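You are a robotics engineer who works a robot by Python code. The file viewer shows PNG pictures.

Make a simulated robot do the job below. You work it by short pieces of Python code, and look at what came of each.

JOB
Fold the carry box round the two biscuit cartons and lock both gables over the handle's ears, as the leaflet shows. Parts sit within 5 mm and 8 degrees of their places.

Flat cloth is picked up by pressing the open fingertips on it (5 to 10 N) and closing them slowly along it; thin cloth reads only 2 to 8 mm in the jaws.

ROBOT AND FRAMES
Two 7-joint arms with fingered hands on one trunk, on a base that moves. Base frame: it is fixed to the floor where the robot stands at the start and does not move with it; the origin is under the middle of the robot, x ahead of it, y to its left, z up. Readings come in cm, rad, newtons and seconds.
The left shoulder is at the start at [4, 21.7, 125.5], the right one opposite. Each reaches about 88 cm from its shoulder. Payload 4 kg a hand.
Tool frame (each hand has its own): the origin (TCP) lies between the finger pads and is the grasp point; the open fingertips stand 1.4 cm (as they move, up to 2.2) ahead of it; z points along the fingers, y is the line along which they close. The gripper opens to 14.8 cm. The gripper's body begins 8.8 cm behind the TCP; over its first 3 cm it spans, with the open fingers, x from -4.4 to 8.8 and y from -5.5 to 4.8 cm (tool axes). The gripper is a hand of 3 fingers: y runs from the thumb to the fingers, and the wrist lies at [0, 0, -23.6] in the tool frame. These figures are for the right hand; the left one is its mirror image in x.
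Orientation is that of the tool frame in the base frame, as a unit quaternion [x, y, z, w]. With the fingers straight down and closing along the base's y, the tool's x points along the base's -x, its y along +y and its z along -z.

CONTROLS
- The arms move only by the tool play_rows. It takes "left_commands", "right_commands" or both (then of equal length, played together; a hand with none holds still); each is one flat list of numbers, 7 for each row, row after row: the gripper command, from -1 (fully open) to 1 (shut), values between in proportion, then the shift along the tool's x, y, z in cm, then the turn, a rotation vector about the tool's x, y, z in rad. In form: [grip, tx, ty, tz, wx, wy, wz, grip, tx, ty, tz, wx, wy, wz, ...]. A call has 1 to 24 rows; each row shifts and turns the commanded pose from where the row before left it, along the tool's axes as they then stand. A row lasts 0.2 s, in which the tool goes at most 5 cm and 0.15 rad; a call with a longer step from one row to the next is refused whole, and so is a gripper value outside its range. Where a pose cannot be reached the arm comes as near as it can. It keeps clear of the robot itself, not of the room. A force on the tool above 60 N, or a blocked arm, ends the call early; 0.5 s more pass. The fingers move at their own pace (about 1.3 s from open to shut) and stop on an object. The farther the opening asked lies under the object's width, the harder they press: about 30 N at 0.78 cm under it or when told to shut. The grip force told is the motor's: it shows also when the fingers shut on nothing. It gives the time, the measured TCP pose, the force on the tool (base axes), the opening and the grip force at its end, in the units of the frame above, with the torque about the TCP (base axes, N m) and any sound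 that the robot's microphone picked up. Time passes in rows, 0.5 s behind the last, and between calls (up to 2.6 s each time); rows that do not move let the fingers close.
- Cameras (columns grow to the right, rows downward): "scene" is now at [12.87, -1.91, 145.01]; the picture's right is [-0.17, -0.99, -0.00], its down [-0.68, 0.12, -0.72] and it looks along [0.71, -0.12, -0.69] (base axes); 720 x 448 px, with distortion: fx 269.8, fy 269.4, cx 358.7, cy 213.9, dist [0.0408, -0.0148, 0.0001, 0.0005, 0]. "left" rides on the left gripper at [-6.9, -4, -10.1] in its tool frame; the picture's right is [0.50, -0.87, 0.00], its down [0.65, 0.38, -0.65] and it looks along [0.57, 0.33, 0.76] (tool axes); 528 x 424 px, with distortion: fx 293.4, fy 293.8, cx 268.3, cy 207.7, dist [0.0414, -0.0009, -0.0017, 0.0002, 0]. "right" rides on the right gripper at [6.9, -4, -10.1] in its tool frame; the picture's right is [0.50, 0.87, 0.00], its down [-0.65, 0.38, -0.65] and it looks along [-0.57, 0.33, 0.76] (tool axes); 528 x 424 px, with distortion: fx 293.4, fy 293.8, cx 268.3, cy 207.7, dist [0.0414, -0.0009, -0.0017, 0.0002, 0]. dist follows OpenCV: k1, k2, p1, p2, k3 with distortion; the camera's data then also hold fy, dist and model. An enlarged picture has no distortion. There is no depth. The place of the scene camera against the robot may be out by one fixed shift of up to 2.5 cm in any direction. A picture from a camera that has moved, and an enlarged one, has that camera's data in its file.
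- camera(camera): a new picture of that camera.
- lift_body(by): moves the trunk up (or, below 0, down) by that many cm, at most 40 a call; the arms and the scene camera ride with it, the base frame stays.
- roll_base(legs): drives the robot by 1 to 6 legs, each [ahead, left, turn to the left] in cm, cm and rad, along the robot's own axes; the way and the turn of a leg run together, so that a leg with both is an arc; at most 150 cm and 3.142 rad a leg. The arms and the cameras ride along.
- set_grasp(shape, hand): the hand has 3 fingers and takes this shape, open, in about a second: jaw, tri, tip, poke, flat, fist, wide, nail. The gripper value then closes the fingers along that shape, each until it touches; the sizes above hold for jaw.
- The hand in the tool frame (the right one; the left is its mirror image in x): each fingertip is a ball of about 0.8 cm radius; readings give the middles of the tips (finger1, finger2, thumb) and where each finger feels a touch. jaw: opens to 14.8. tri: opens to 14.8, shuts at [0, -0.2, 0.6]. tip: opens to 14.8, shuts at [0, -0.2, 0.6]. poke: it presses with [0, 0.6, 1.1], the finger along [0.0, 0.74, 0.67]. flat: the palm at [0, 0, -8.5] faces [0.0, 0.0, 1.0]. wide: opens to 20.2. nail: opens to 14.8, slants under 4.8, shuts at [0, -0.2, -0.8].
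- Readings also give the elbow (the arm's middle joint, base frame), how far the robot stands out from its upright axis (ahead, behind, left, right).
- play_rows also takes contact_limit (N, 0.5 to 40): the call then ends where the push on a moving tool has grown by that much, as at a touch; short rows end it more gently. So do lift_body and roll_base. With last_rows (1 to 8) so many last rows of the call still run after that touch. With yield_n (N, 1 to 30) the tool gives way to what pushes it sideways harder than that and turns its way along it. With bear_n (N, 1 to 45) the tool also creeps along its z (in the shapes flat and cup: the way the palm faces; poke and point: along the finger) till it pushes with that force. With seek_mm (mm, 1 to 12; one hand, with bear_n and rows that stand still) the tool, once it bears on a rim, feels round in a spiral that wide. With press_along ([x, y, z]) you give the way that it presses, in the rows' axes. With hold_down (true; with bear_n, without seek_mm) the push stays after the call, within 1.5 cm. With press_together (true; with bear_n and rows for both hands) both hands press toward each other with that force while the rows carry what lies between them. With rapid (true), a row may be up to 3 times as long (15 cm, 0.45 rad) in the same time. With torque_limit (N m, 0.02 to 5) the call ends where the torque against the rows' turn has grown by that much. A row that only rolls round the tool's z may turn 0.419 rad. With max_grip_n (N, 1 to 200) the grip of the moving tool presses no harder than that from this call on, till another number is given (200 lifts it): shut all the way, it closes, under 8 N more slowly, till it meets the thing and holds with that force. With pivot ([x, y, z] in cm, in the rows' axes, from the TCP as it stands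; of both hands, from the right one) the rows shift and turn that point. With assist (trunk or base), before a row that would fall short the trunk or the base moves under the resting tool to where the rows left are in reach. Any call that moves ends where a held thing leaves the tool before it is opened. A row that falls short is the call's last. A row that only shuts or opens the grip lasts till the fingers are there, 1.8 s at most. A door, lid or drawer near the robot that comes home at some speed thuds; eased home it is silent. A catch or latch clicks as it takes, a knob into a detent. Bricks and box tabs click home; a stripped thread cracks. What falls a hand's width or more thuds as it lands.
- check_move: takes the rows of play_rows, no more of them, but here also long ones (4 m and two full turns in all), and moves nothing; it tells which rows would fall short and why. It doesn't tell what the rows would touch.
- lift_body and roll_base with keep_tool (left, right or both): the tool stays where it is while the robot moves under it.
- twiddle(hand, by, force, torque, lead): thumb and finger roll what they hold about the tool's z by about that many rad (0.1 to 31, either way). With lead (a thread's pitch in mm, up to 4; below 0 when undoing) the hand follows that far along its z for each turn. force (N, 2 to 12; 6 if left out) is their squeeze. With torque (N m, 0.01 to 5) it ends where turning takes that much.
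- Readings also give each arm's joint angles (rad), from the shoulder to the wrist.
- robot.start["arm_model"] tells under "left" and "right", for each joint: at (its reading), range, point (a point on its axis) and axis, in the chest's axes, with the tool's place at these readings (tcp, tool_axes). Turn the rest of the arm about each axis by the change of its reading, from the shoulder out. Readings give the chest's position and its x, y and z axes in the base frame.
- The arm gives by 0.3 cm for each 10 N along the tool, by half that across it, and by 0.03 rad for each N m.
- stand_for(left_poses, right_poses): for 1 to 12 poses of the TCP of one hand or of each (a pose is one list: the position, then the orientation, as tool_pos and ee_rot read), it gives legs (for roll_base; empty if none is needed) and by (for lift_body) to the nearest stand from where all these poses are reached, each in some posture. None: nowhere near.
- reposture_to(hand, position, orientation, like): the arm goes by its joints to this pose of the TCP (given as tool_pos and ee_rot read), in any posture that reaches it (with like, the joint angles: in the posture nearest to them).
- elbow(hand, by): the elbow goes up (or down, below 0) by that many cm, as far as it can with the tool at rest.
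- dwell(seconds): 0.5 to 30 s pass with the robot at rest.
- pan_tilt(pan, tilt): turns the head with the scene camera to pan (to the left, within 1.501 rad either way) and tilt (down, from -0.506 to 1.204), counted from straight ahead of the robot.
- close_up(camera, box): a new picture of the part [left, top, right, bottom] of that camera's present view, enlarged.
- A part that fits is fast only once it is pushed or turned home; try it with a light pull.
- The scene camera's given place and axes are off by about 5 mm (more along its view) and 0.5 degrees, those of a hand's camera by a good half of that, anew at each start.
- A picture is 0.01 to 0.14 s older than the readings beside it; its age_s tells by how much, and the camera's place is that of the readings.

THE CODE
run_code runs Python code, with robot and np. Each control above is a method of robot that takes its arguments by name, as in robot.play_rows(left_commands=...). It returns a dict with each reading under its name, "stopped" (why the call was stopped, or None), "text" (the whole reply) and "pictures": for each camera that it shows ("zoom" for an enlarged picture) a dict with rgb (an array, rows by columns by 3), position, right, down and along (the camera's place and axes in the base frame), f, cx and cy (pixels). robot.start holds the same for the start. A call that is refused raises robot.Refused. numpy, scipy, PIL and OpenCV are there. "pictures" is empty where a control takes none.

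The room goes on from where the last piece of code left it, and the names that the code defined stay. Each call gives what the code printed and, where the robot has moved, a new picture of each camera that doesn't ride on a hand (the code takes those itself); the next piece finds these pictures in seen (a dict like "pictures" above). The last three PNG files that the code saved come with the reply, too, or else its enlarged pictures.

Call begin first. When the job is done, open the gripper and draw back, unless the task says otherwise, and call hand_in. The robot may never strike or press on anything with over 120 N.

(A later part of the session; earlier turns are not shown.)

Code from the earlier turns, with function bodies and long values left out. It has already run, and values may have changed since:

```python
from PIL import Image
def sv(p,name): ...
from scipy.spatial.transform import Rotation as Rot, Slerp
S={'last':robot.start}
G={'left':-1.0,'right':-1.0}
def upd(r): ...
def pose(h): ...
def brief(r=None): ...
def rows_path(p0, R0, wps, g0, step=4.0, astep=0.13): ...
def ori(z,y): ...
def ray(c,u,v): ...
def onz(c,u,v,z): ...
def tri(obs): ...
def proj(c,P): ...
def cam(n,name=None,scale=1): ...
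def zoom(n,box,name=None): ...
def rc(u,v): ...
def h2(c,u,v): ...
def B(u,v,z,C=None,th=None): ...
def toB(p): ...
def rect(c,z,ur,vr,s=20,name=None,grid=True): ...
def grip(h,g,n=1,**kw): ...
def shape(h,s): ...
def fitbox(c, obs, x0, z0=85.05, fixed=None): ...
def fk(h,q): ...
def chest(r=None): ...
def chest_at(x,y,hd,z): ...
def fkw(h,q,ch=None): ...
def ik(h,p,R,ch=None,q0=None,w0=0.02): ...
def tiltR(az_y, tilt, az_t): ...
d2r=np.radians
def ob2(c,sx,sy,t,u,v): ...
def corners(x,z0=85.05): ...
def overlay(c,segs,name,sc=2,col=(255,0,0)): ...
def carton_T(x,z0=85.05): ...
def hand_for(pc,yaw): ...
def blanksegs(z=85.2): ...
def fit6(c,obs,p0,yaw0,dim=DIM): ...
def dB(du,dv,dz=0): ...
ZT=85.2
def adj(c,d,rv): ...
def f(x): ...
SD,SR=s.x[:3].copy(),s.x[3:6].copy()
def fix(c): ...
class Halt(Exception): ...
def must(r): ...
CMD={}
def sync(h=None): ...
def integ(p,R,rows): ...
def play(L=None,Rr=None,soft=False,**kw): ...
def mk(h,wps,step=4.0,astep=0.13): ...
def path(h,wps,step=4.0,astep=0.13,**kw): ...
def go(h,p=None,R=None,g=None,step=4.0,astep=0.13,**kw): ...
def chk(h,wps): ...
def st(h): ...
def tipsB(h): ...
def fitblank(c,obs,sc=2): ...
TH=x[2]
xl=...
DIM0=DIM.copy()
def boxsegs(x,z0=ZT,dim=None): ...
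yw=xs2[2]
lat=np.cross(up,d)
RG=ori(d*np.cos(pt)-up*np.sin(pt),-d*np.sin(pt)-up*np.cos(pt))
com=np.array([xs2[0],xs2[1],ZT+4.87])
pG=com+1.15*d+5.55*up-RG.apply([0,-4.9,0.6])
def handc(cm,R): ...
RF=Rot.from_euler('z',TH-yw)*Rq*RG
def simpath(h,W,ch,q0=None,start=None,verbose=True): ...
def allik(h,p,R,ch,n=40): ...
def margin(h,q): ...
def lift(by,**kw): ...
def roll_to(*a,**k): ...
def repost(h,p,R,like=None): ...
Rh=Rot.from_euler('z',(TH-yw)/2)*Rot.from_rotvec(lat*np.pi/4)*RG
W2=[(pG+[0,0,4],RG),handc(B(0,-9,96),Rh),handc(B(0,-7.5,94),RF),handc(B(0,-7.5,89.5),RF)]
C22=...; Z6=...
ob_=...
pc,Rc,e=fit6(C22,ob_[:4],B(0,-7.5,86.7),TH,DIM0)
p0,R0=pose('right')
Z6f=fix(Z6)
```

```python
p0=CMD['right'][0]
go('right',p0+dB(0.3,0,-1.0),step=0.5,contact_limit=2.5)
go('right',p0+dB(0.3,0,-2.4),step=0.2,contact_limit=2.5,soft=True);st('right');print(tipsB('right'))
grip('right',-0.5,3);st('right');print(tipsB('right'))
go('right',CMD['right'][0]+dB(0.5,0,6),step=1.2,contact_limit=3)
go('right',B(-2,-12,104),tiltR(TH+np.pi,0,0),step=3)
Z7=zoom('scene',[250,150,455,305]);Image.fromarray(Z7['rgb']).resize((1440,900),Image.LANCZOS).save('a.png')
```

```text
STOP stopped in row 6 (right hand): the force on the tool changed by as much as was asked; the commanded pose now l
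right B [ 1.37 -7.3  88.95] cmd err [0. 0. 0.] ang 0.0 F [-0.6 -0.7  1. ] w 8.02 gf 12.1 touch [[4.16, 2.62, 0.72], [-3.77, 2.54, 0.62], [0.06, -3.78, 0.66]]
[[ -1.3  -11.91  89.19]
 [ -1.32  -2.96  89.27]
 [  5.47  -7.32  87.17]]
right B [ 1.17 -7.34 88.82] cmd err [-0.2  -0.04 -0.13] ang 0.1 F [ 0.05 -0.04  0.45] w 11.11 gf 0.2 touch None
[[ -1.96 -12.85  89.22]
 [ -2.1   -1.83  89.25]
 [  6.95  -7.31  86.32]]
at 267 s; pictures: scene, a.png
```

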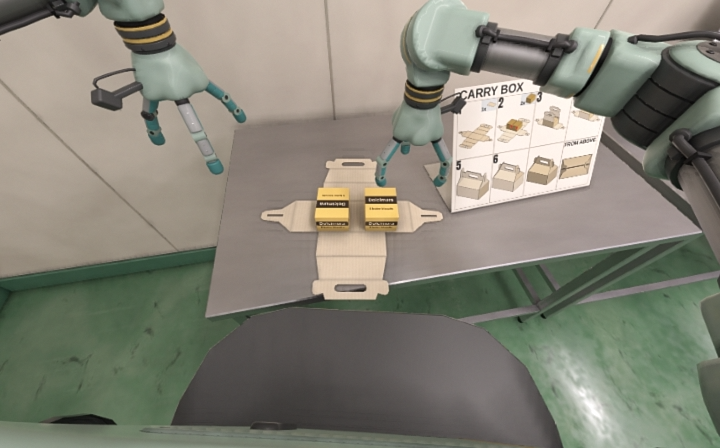

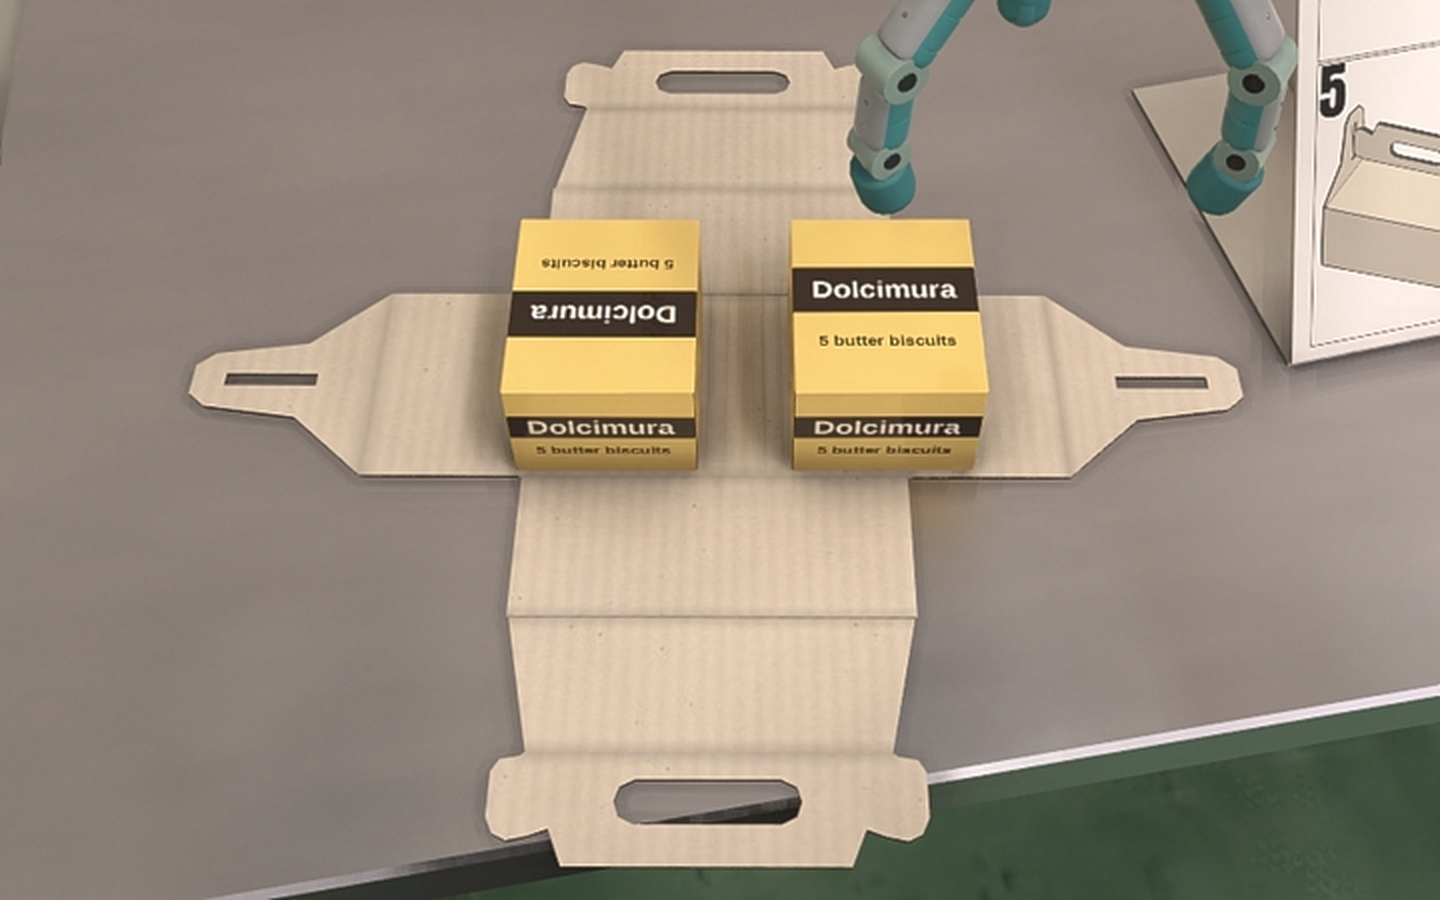

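```python
Zf=fix(Z7)
x=fitblank(Zf,[((-1,'a',1,'L'),(520,477)),((-1,'a',-1,'L'),(910,478)),((-1,'a',1,'E'),(360,474)),((1,'a',1,'E'),(392,293)),((-1,'a',-1,'E'),(1071,477)),((1,'a',-1,'E'),(1044,296)),((-1,'w',1,'L2'),(507,616)),((-1,'w',-1,'L2'),(917,617)),((1,'t',1,'T'),(624,51)),((1,'t',-1,'T'),(822,52))])
BC=np.array([x[0],x[1],ZT]);TH=x[2]
def fc(Zf,o,v0):
    x,e=fitbox(None,[ob2(Zf,*a) for a in o],np.r_[B(0,v0,0)[:2],TH,DIM0],z0=ZT);print('carton',toB([x[0],x[1],0]),round(np.degrees(x[2]-TH),1),x[3:],round(e,2));return x
xl=fc(Zf,[(-1,1,0,516,469),(-1,-1,0,697,469),(-1,1,1,500,392),(-1,-1,1,695,393),(1,1,1,521,219),(1,-1,1,700,220)],4)
xr=fc(Zf,[(-1,1,0,792,469),(-1,-1,0,973,469),(-1,1,1,794,393),(-1,-1,1,989,392),(1,1,1,791,220),(1,-1,1,969,220)],-7)
RPr=tiltR(TH+np.pi/2,d2r(15),TH+np.pi/2)
TIP2=np.array([0,1.8,0.6])
def at(pB_,R,tip): return B(*pB_)-R.apply(tip)
go('right',B(0,-14,100),RPr,g=0.25,step=3)
go('right',at((0,-13.8,88.3),RPr,TIP2),step=1.5,contact_limit=2.5);st('right');print(tipsB('right'))
zoom('scene',[320,160,460,260],'a.png');
```

```text
blank [ 68.34 -13.89] -8.333215223433378 1.0640975695391717
carton [0.01 4.77 0.  ] 0.0 [9.69 8.   5.62] 0.4
carton [ 0.05 -7.34  0.  ] 0.2 [9.68 8.01 5.63] 0.37
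right B [ -0.26 -15.92  88.42] cmd err [-0.26 -0.22  0.01] ang 0.2 F [0.6 0.6 0.2] w 5.59 gf 0.0 touch None
[[ -3.37 -14.1   88.32]
 [  2.84 -14.03  88.29]
 [ -0.31 -19.24  86.9 ]]
at 275 s; pictures: scene, a.png
```

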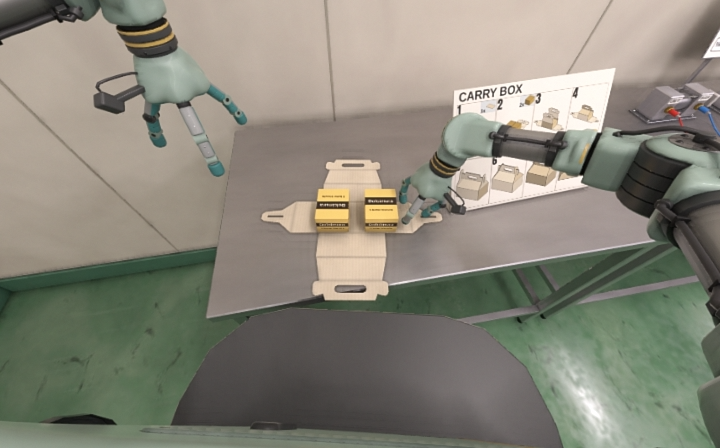

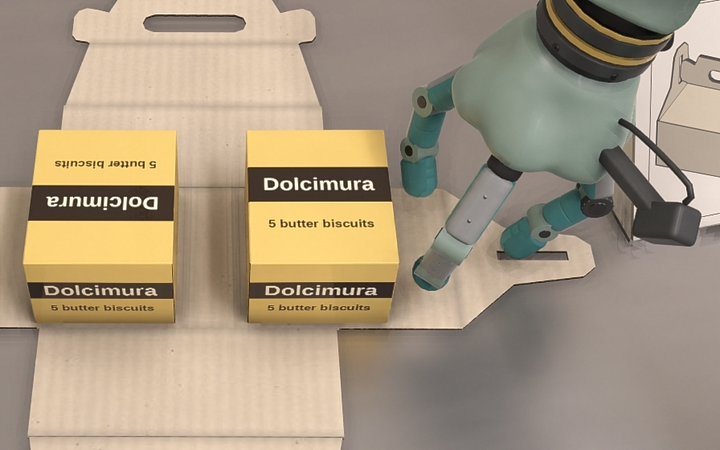

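```python
sync('right');p0=CMD['right'][0]
go('right',p0+dB(0.25,3.0,0),step=0.4,contact_limit=4);st('right');print(tipsB('right'))
zoom('scene',[300,160,440,260],'a.png')
Z=fix(zoom('scene',[250,150,455,305]));overlay(Z,blanksegs()+boxsegs(xl),'b.png')
```

```text
right B [  0.05 -12.73  88.34] cmd err [ 0.06  0.19 -0.08] ang 0.0 F [-0.5 -1.1  0.5] w 5.59 gf 0.1 touch [[4.41, 3.49, -0.78], None, None]
[[ -3.05 -10.91  88.24]
 [  3.16 -10.84  88.21]
 [  0.   -16.06  86.82]]
at 277 s; pictures: scene, a.png, b.png
```

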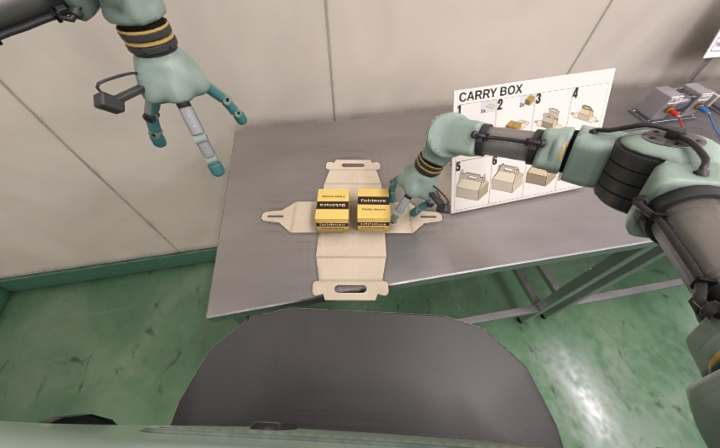

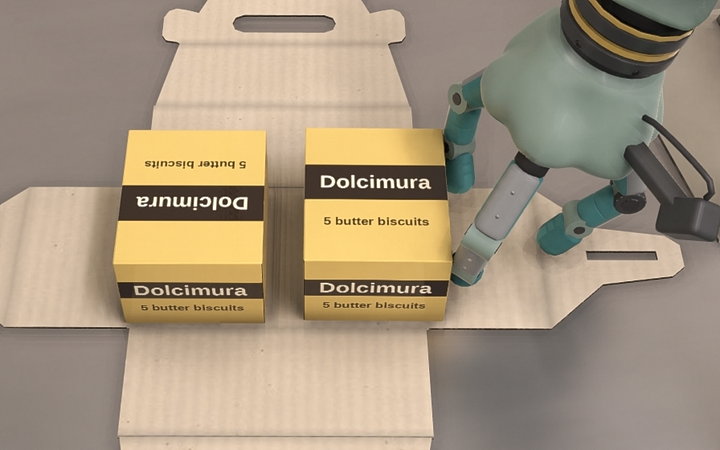

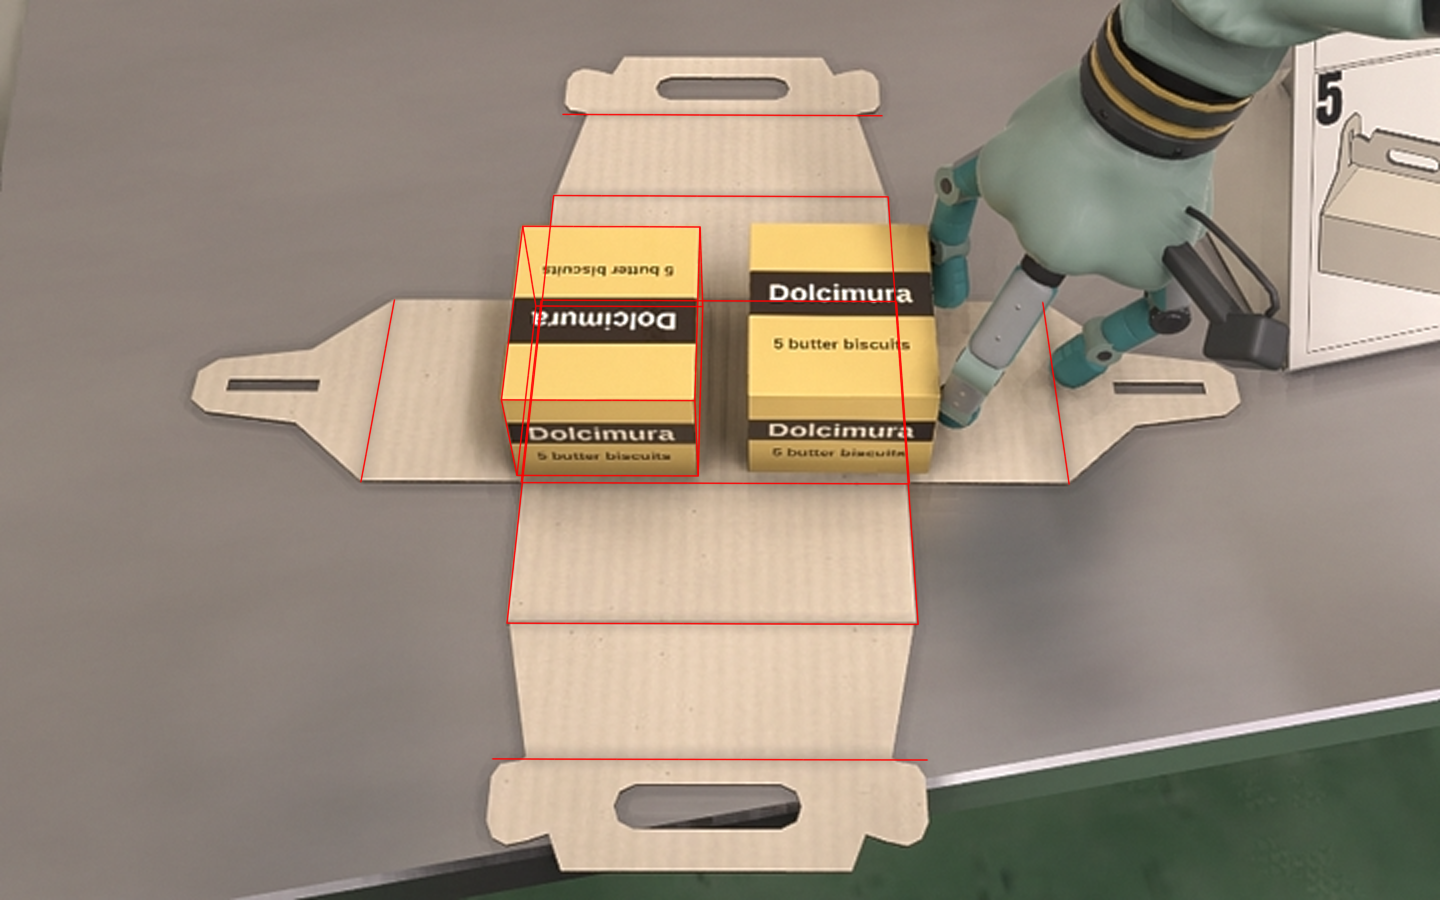

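```python
go('right',CMD['right'][0]+dB(-0.2,1.3,0),step=0.3,contact_limit=4);st('right')
go('right',CMD['right'][0]+dB(0,-2.5,0.5),step=1)
go('right',B(-6,-16,103),step=3)
RPl=tiltR(TH-np.pi/2,d2r(15),TH-np.pi/2)
go('left',B(0,15,100),RPl,g=0.25,step=3)
go('left',at((0,12.0,88.3),RPl,TIP2),step=1.5,contact_limit=2.5);st('left');print(tipsB('left'))
t=tipsB('left');e=np.array([0,10.35,88.3])-t[:2].mean(0)
go('left',CMD['left'][0]+dB(e[0],0,0),step=0.4)
go('left',CMD['left'][0]+dB(0,e[1]-0.25,0),step=0.25,contact_limit=4);st('left');print(tipsB('left'))
Z=fix(zoom('scene',[290,165,410,245]));Image.fromarray(Z['rgb']).resize((1440,900),Image.LANCZOS).save('a.png')
```

```text
right B [ -0.11 -11.41  88.42] cmd err [0.1  0.21 0.  ] ang 0.0 F [ 0.1 -1.2  0.3] w 5.59 gf 0.1 touch None
left B [-0.15 14.14 88.68] cmd err [-0.15  0.24  0.27] ang 0.3 F [-0.1  0.1  0.1] w 5.39 gf 0.0 touch None
[[-3.19 12.21 88.59]
 [ 2.93 12.26 88.59]
 [-0.09 17.31 87.12]]
left B [ 0.1  11.72 88.66] cmd err [-0.03 -0.04  0.25] ang 0.2 F [-0.6 -0.3 -1.2] w 5.39 gf 0.0 touch None
[[-2.95  9.79 88.57]
 [ 3.17  9.84 88.56]
 [ 0.16 14.89 87.11]]
at 292 s; pictures: scene, a.png
```

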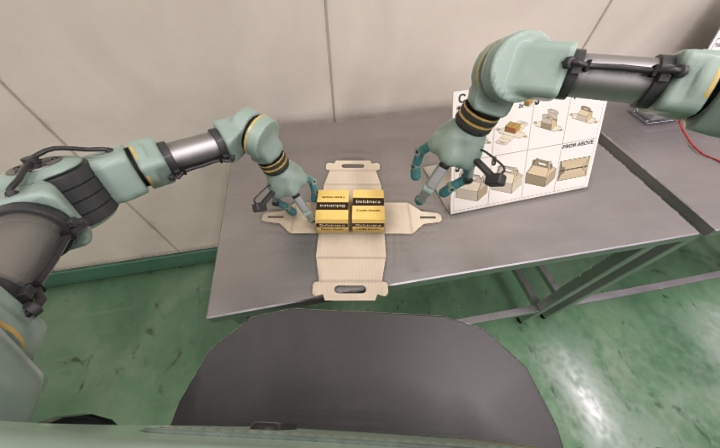

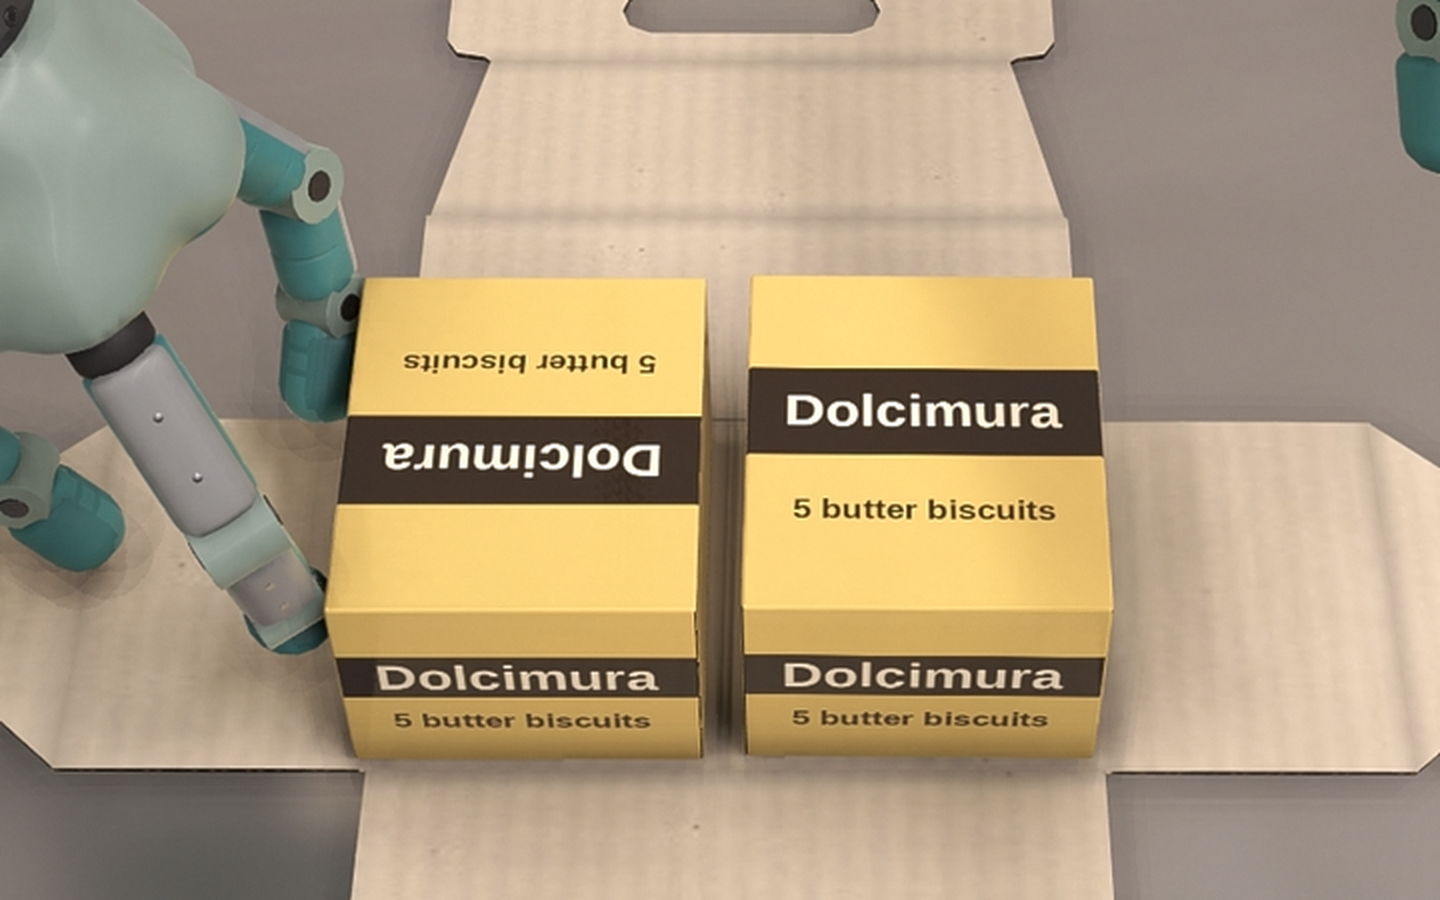

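```python
go('left',CMD['left'][0]+dB(0,-0.6,0),step=0.2,contact_limit=4);st('left');print(tipsB('left'))
Z=fix(zoom('scene',[290,165,410,245]));Image.fromarray(Z['rgb']).resize((1440,900),Image.LANCZOS).save('a.png')
```

```text
left B [ 0.07 11.11 88.56] cmd err [-0.05 -0.05  0.15] ang 0.3 F [-0.1  0.9 -0.1] w 5.39 gf 0.1 touch [[-4.42, 3.39, -0.82], None, None]
[[-2.97  9.18 88.47]
 [ 3.18  9.32 88.39]
 [ 0.13 14.28 87.  ]]
at 293 s; pictures: scene, a.png
```

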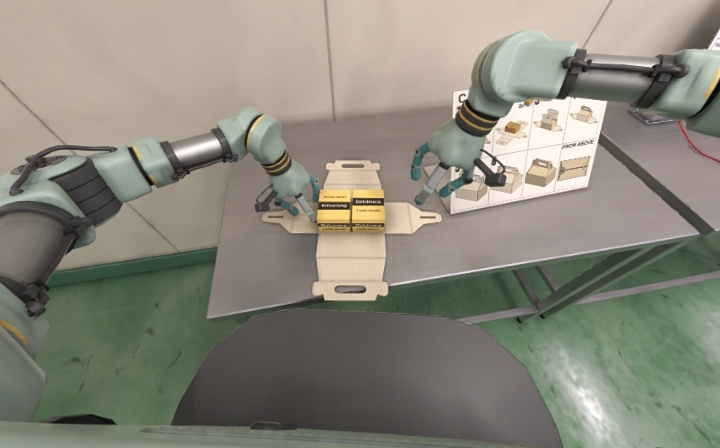

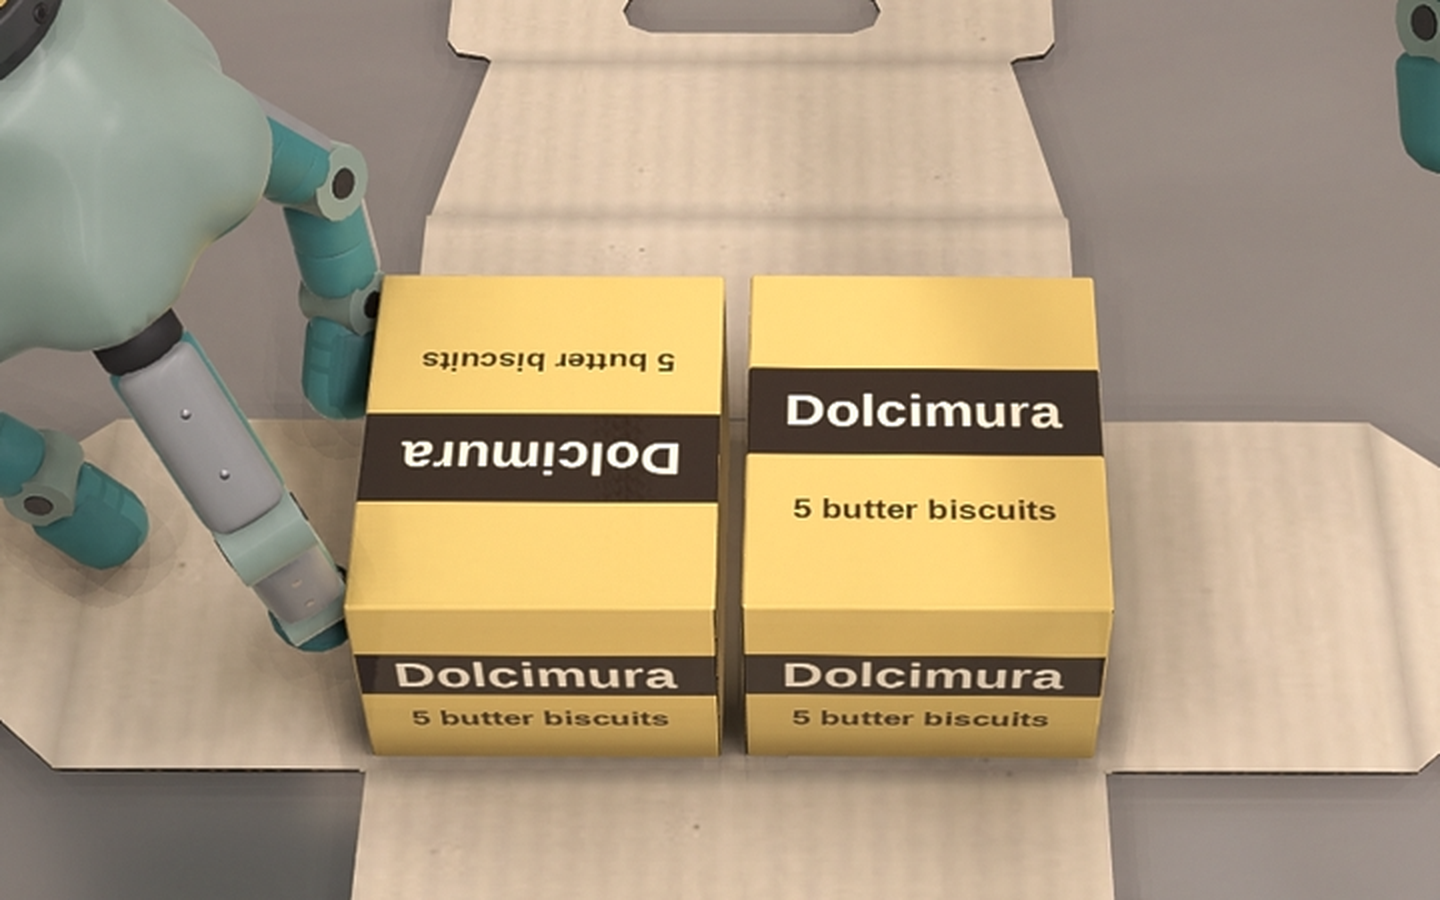

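```python
go('left',CMD['left'][0]+dB(0,-0.18,0),step=0.1,contact_limit=4)
go('left',CMD['left'][0]+dB(0,2.5,0.5),step=1)
go('left',B(0,20,100),step=3)
off=dB(0,-0.27,0);SD=SD+off;BC=BC+off
Z=fix(zoom('scene',[290,165,410,245]));Image.fromarray(Z['rgb']).resize((1440,900),Image.LANCZOS).save('a.png')
```

```text
at 296 s; pictures: scene, a.png
```

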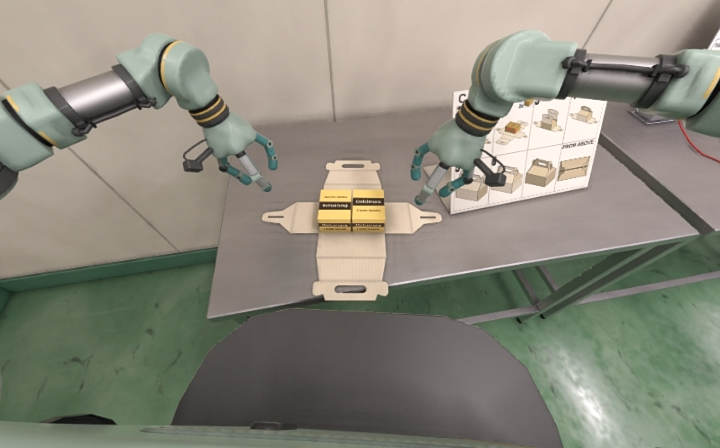

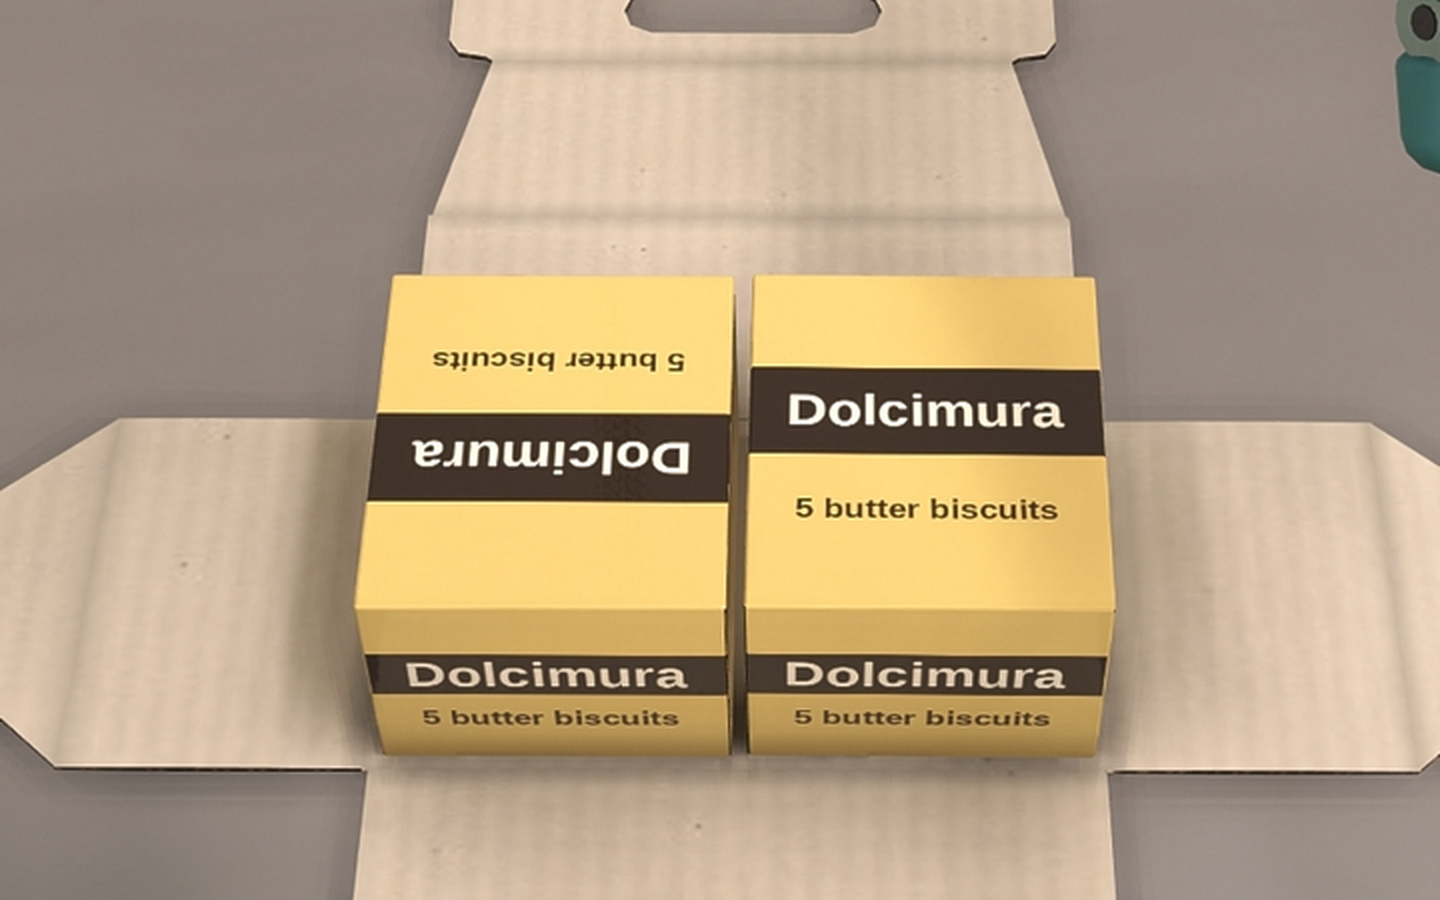

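```python
def grip(h,g,n=1,**kw):
    rows=[[g,0,0,0,0,0,0]]*n
    return play(rows,None,**kw) if h=='left' else play(None,rows,**kw)
Rv=tiltR(TH-np.pi/2,0,0)
go('left',B(12,17,95),Rv,step=3)
shape('left','nail');grip('left',0.4,3);st('left');print(S['last']['left_fingertips'])
go('left',B(12,17,87),step=2,contact_limit=2.5)
go('left',B(12,17,84.5),step=0.15,contact_limit=2.5,soft=True);upd(robot.dwell(seconds=0.6));st('left');print(tipsB('left'))
cam('left','a.png',2)
zoom('scene',[270,140,340,195],'b.png');
```

```text
left B [11.98 16.86 95.38] cmd err [-0.02 -0.14  0.38] ang 0.2 F [-0.04 -0.03  0.  ] w 4.63 gf 0.0 touch None
[[-2.58, 1.55, -0.76], [2.47, 1.5, -0.78], [0.02, -3.05, -0.86]]
STOP stopped in row 17 (left hand): the force on the tool changed by as much as was asked; the commanded pose now l
left B [12.1  17.04 84.98] cmd err [ 0.17 -0.16  0.02] ang 0.0 F [-0.19 -0.36  0.68] w 4.66 gf 0.1 touch [[-2.27, 0.85, 0.01], None, [-0.19, -2.66, -0.04]]
[[ 9.58 15.58 85.78]
 [14.64 15.49 85.78]
 [12.15 19.99 85.75]]
at 311 s; pictures: scene, a.png, b.png
```

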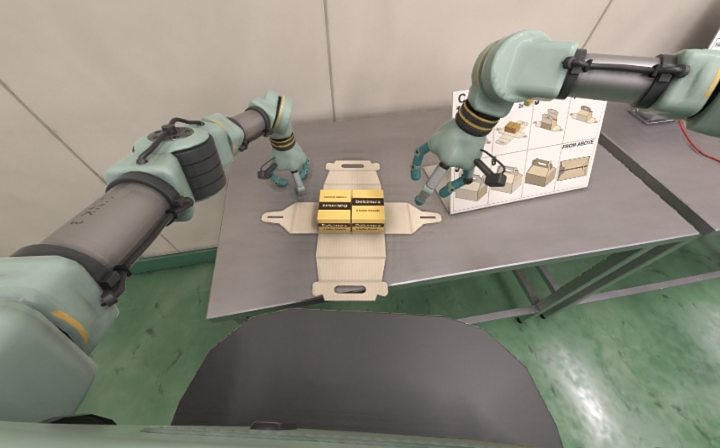

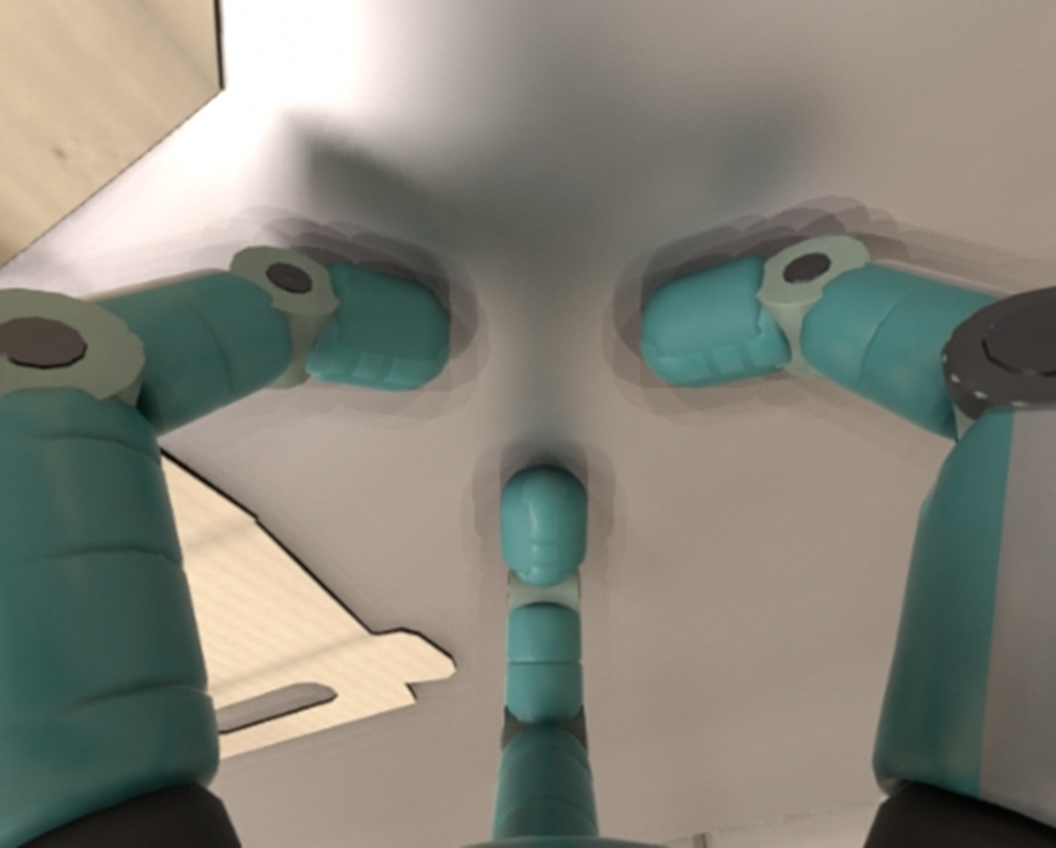

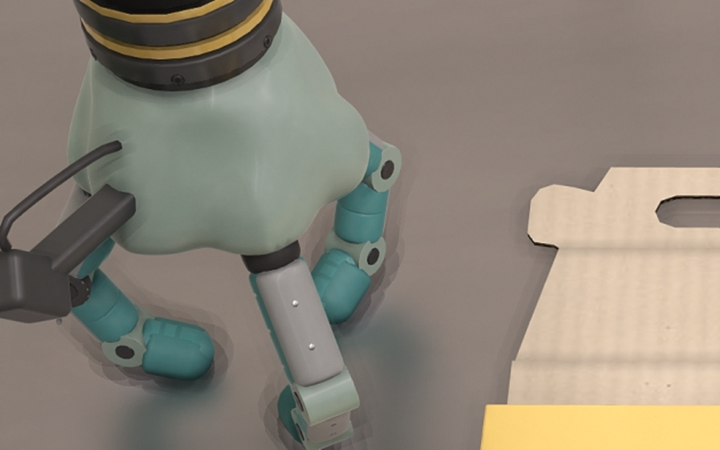

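```python
go('left',CMD['left'][0]+[0,0,3],step=1)
go('left',B(0,21.8,88),g=0.36,step=2.5);go('left',B(0,21.8,86),step=1);upd(robot.dwell(seconds=0.6));st('left')
def correct(h,target,n=1):
    for i in range(n):
        e=np.array(target)-pose(h)[0]
        if np.abs(e).max()>0.06: go(h,CMD[h][0]+e,step=0.3);upd(robot.dwell(seconds=0.5))
correct('left',B(0,21.8,86));st('left');print(tipsB('left'))
def gsegs(sg,z=85.17):
    pts=[(5.16,15.65),(2.13,19),(1.55,23.3),(0.8,24.05),(-0.8,24.05),(-1.55,23.3),(-2.13,19),(-5.16,15.65)]
    L=[(B(a[0],sg*a[1],z),B(b[0],sg*b[1],z)) for a,b in zip(pts[:-1],pts[1:])]
    q=[(.34,18.33),(.34,22.54),(-.34,22.54),(-.34,18.33),(.34,18.33)]
    return L+[(B(a[0],sg*a[1],z),B(b[0],sg*b[1],z)) for a,b in zip(q[:-1],q[1:])]
C=cam('left');overlay(C,gsegs(1),'a.png')
```

```text
left B [-0.11 21.44 86.13] cmd err [-0.11 -0.36  0.13] ang 0.0 F [ 0.14  0.32 -0.06] w 4.82 gf 0.0 touch None
left B [ 0.08 22.01 85.84] cmd err [-0.02 -0.15 -0.03] ang 0.0 F [ 0.15 -0.27 -0.13] w 4.82 gf 0.1 touch None
[[-2.77 20.32 86.65]
 [ 2.76 20.4  86.7 ]
 [ 0.14 25.2  86.62]]
at 318 s; pictures: scene, a.png
```

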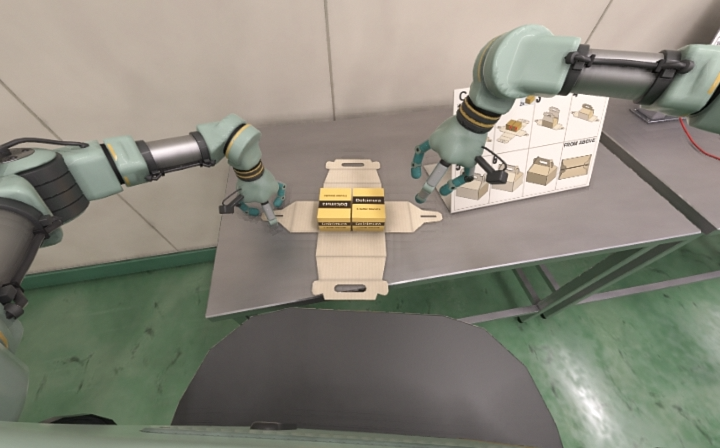

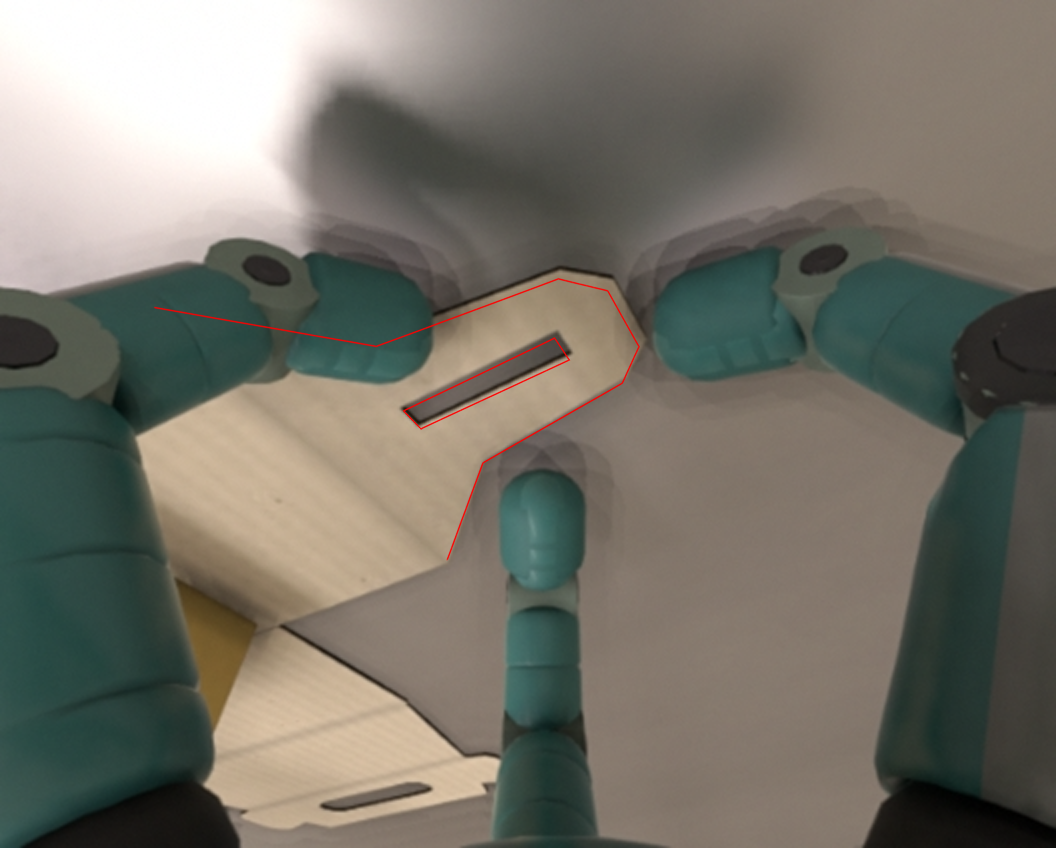

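```python
go('left',CMD['left'][0]+dB(-0.2,0.2,-0.4),step=0.2)
grip('left',G['left'],5,bear_n=3);st('left');print(tipsB('left'))
cam('left','a.png',2)
```

```text
left B [-0.23 22.04 84.9 ] cmd err [0. 0. 0.] ang 0.0 F [ 0.32  0.07 -0.06] w 4.81 gf 0.0 touch [[-2.61, 0.98, -0.01], None, [-0.12, -2.98, 0.01]]
[[-3.09 20.35 85.71]
 [ 2.44 20.42 85.76]
 [-0.18 25.23 85.68]]
at 320 s; pictures: scene, a.png
```

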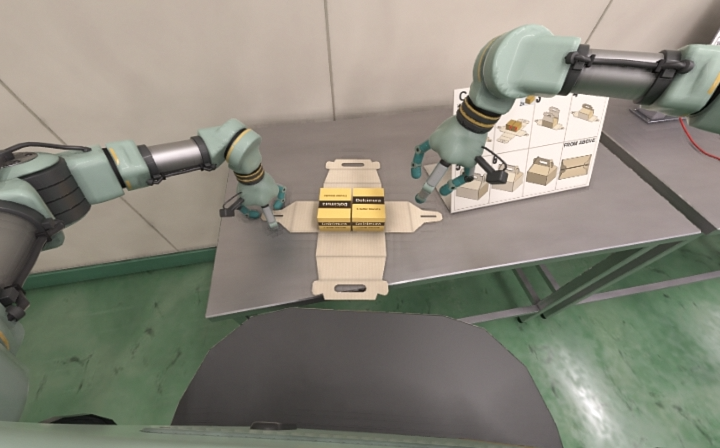

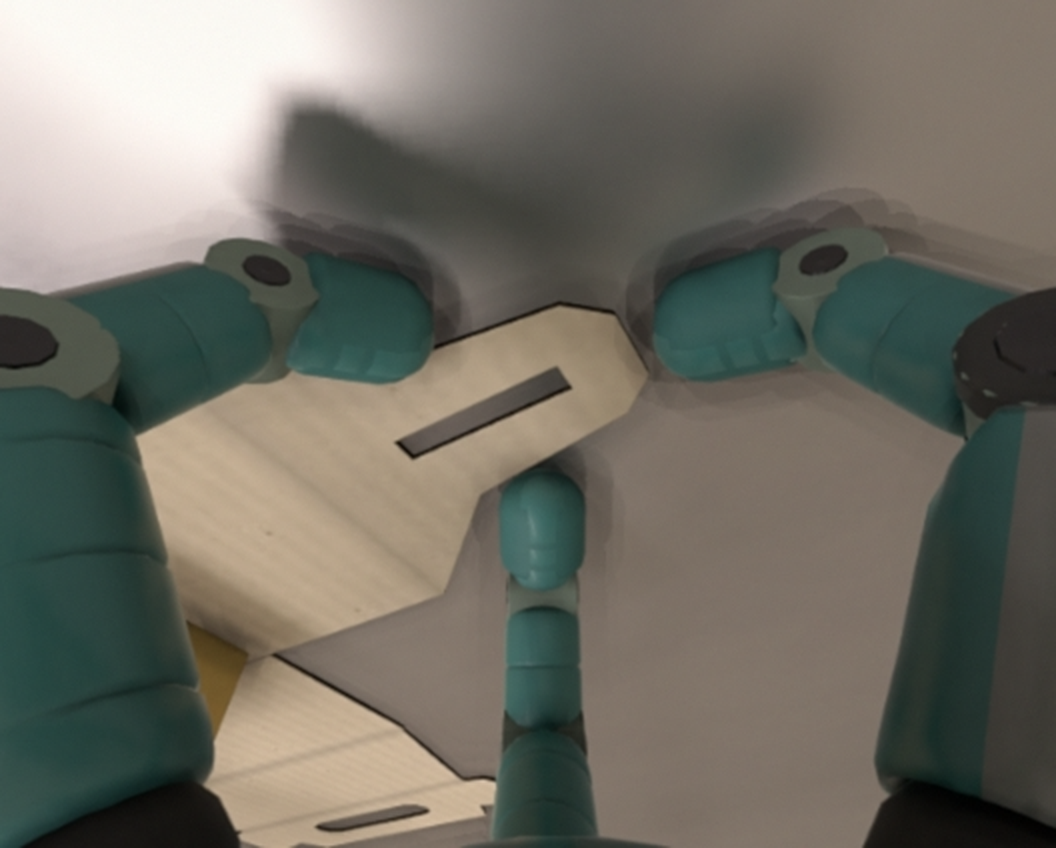

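```python
grip('left',1,6,bear_n=3,max_grip_n=5);st('left');print(tipsB('left'))
cam('left','a.png',2)
go('left',CMD['left'][0]+dB(0,-0.05,1.6),step=0.5);upd(robot.dwell(seconds=0.6));st('left');print(tipsB('left'))
cam('left','b.png',2)
zoom('scene',[240,170,340,250],'c.png');
```

```text
left B [-0.14 21.91 84.99] cmd err [0. 0. 0.] ang 0.0 F [ 0.12 -0.48  2.44] w 3.95 gf 4.5 touch [[-1.89, 1.52, -0.09], [1.87, 1.45, -0.16], [0.31, -1.95, -0.23]]
[[-2.66 20.7  85.86]
 [ 2.42 20.67 85.94]
 [-0.14 24.4  85.87]]
left B [-0.26 21.99 86.34] cmd err [-0.11  0.13 -0.25] ang 0.2 F [-0.09  0.31 -0.4 ] w 3.83 gf 4.5 touch [[-1.83, 1.39, -0.12], [1.86, 1.35, -0.14], [-0.09, -1.81, -0.45]]
[[-2.77 20.78 87.21]
 [ 2.04 20.77 87.21]
 [-0.21 24.35 87.35]]
at 323 s; pictures: scene, a.png, b.png, c.png
```

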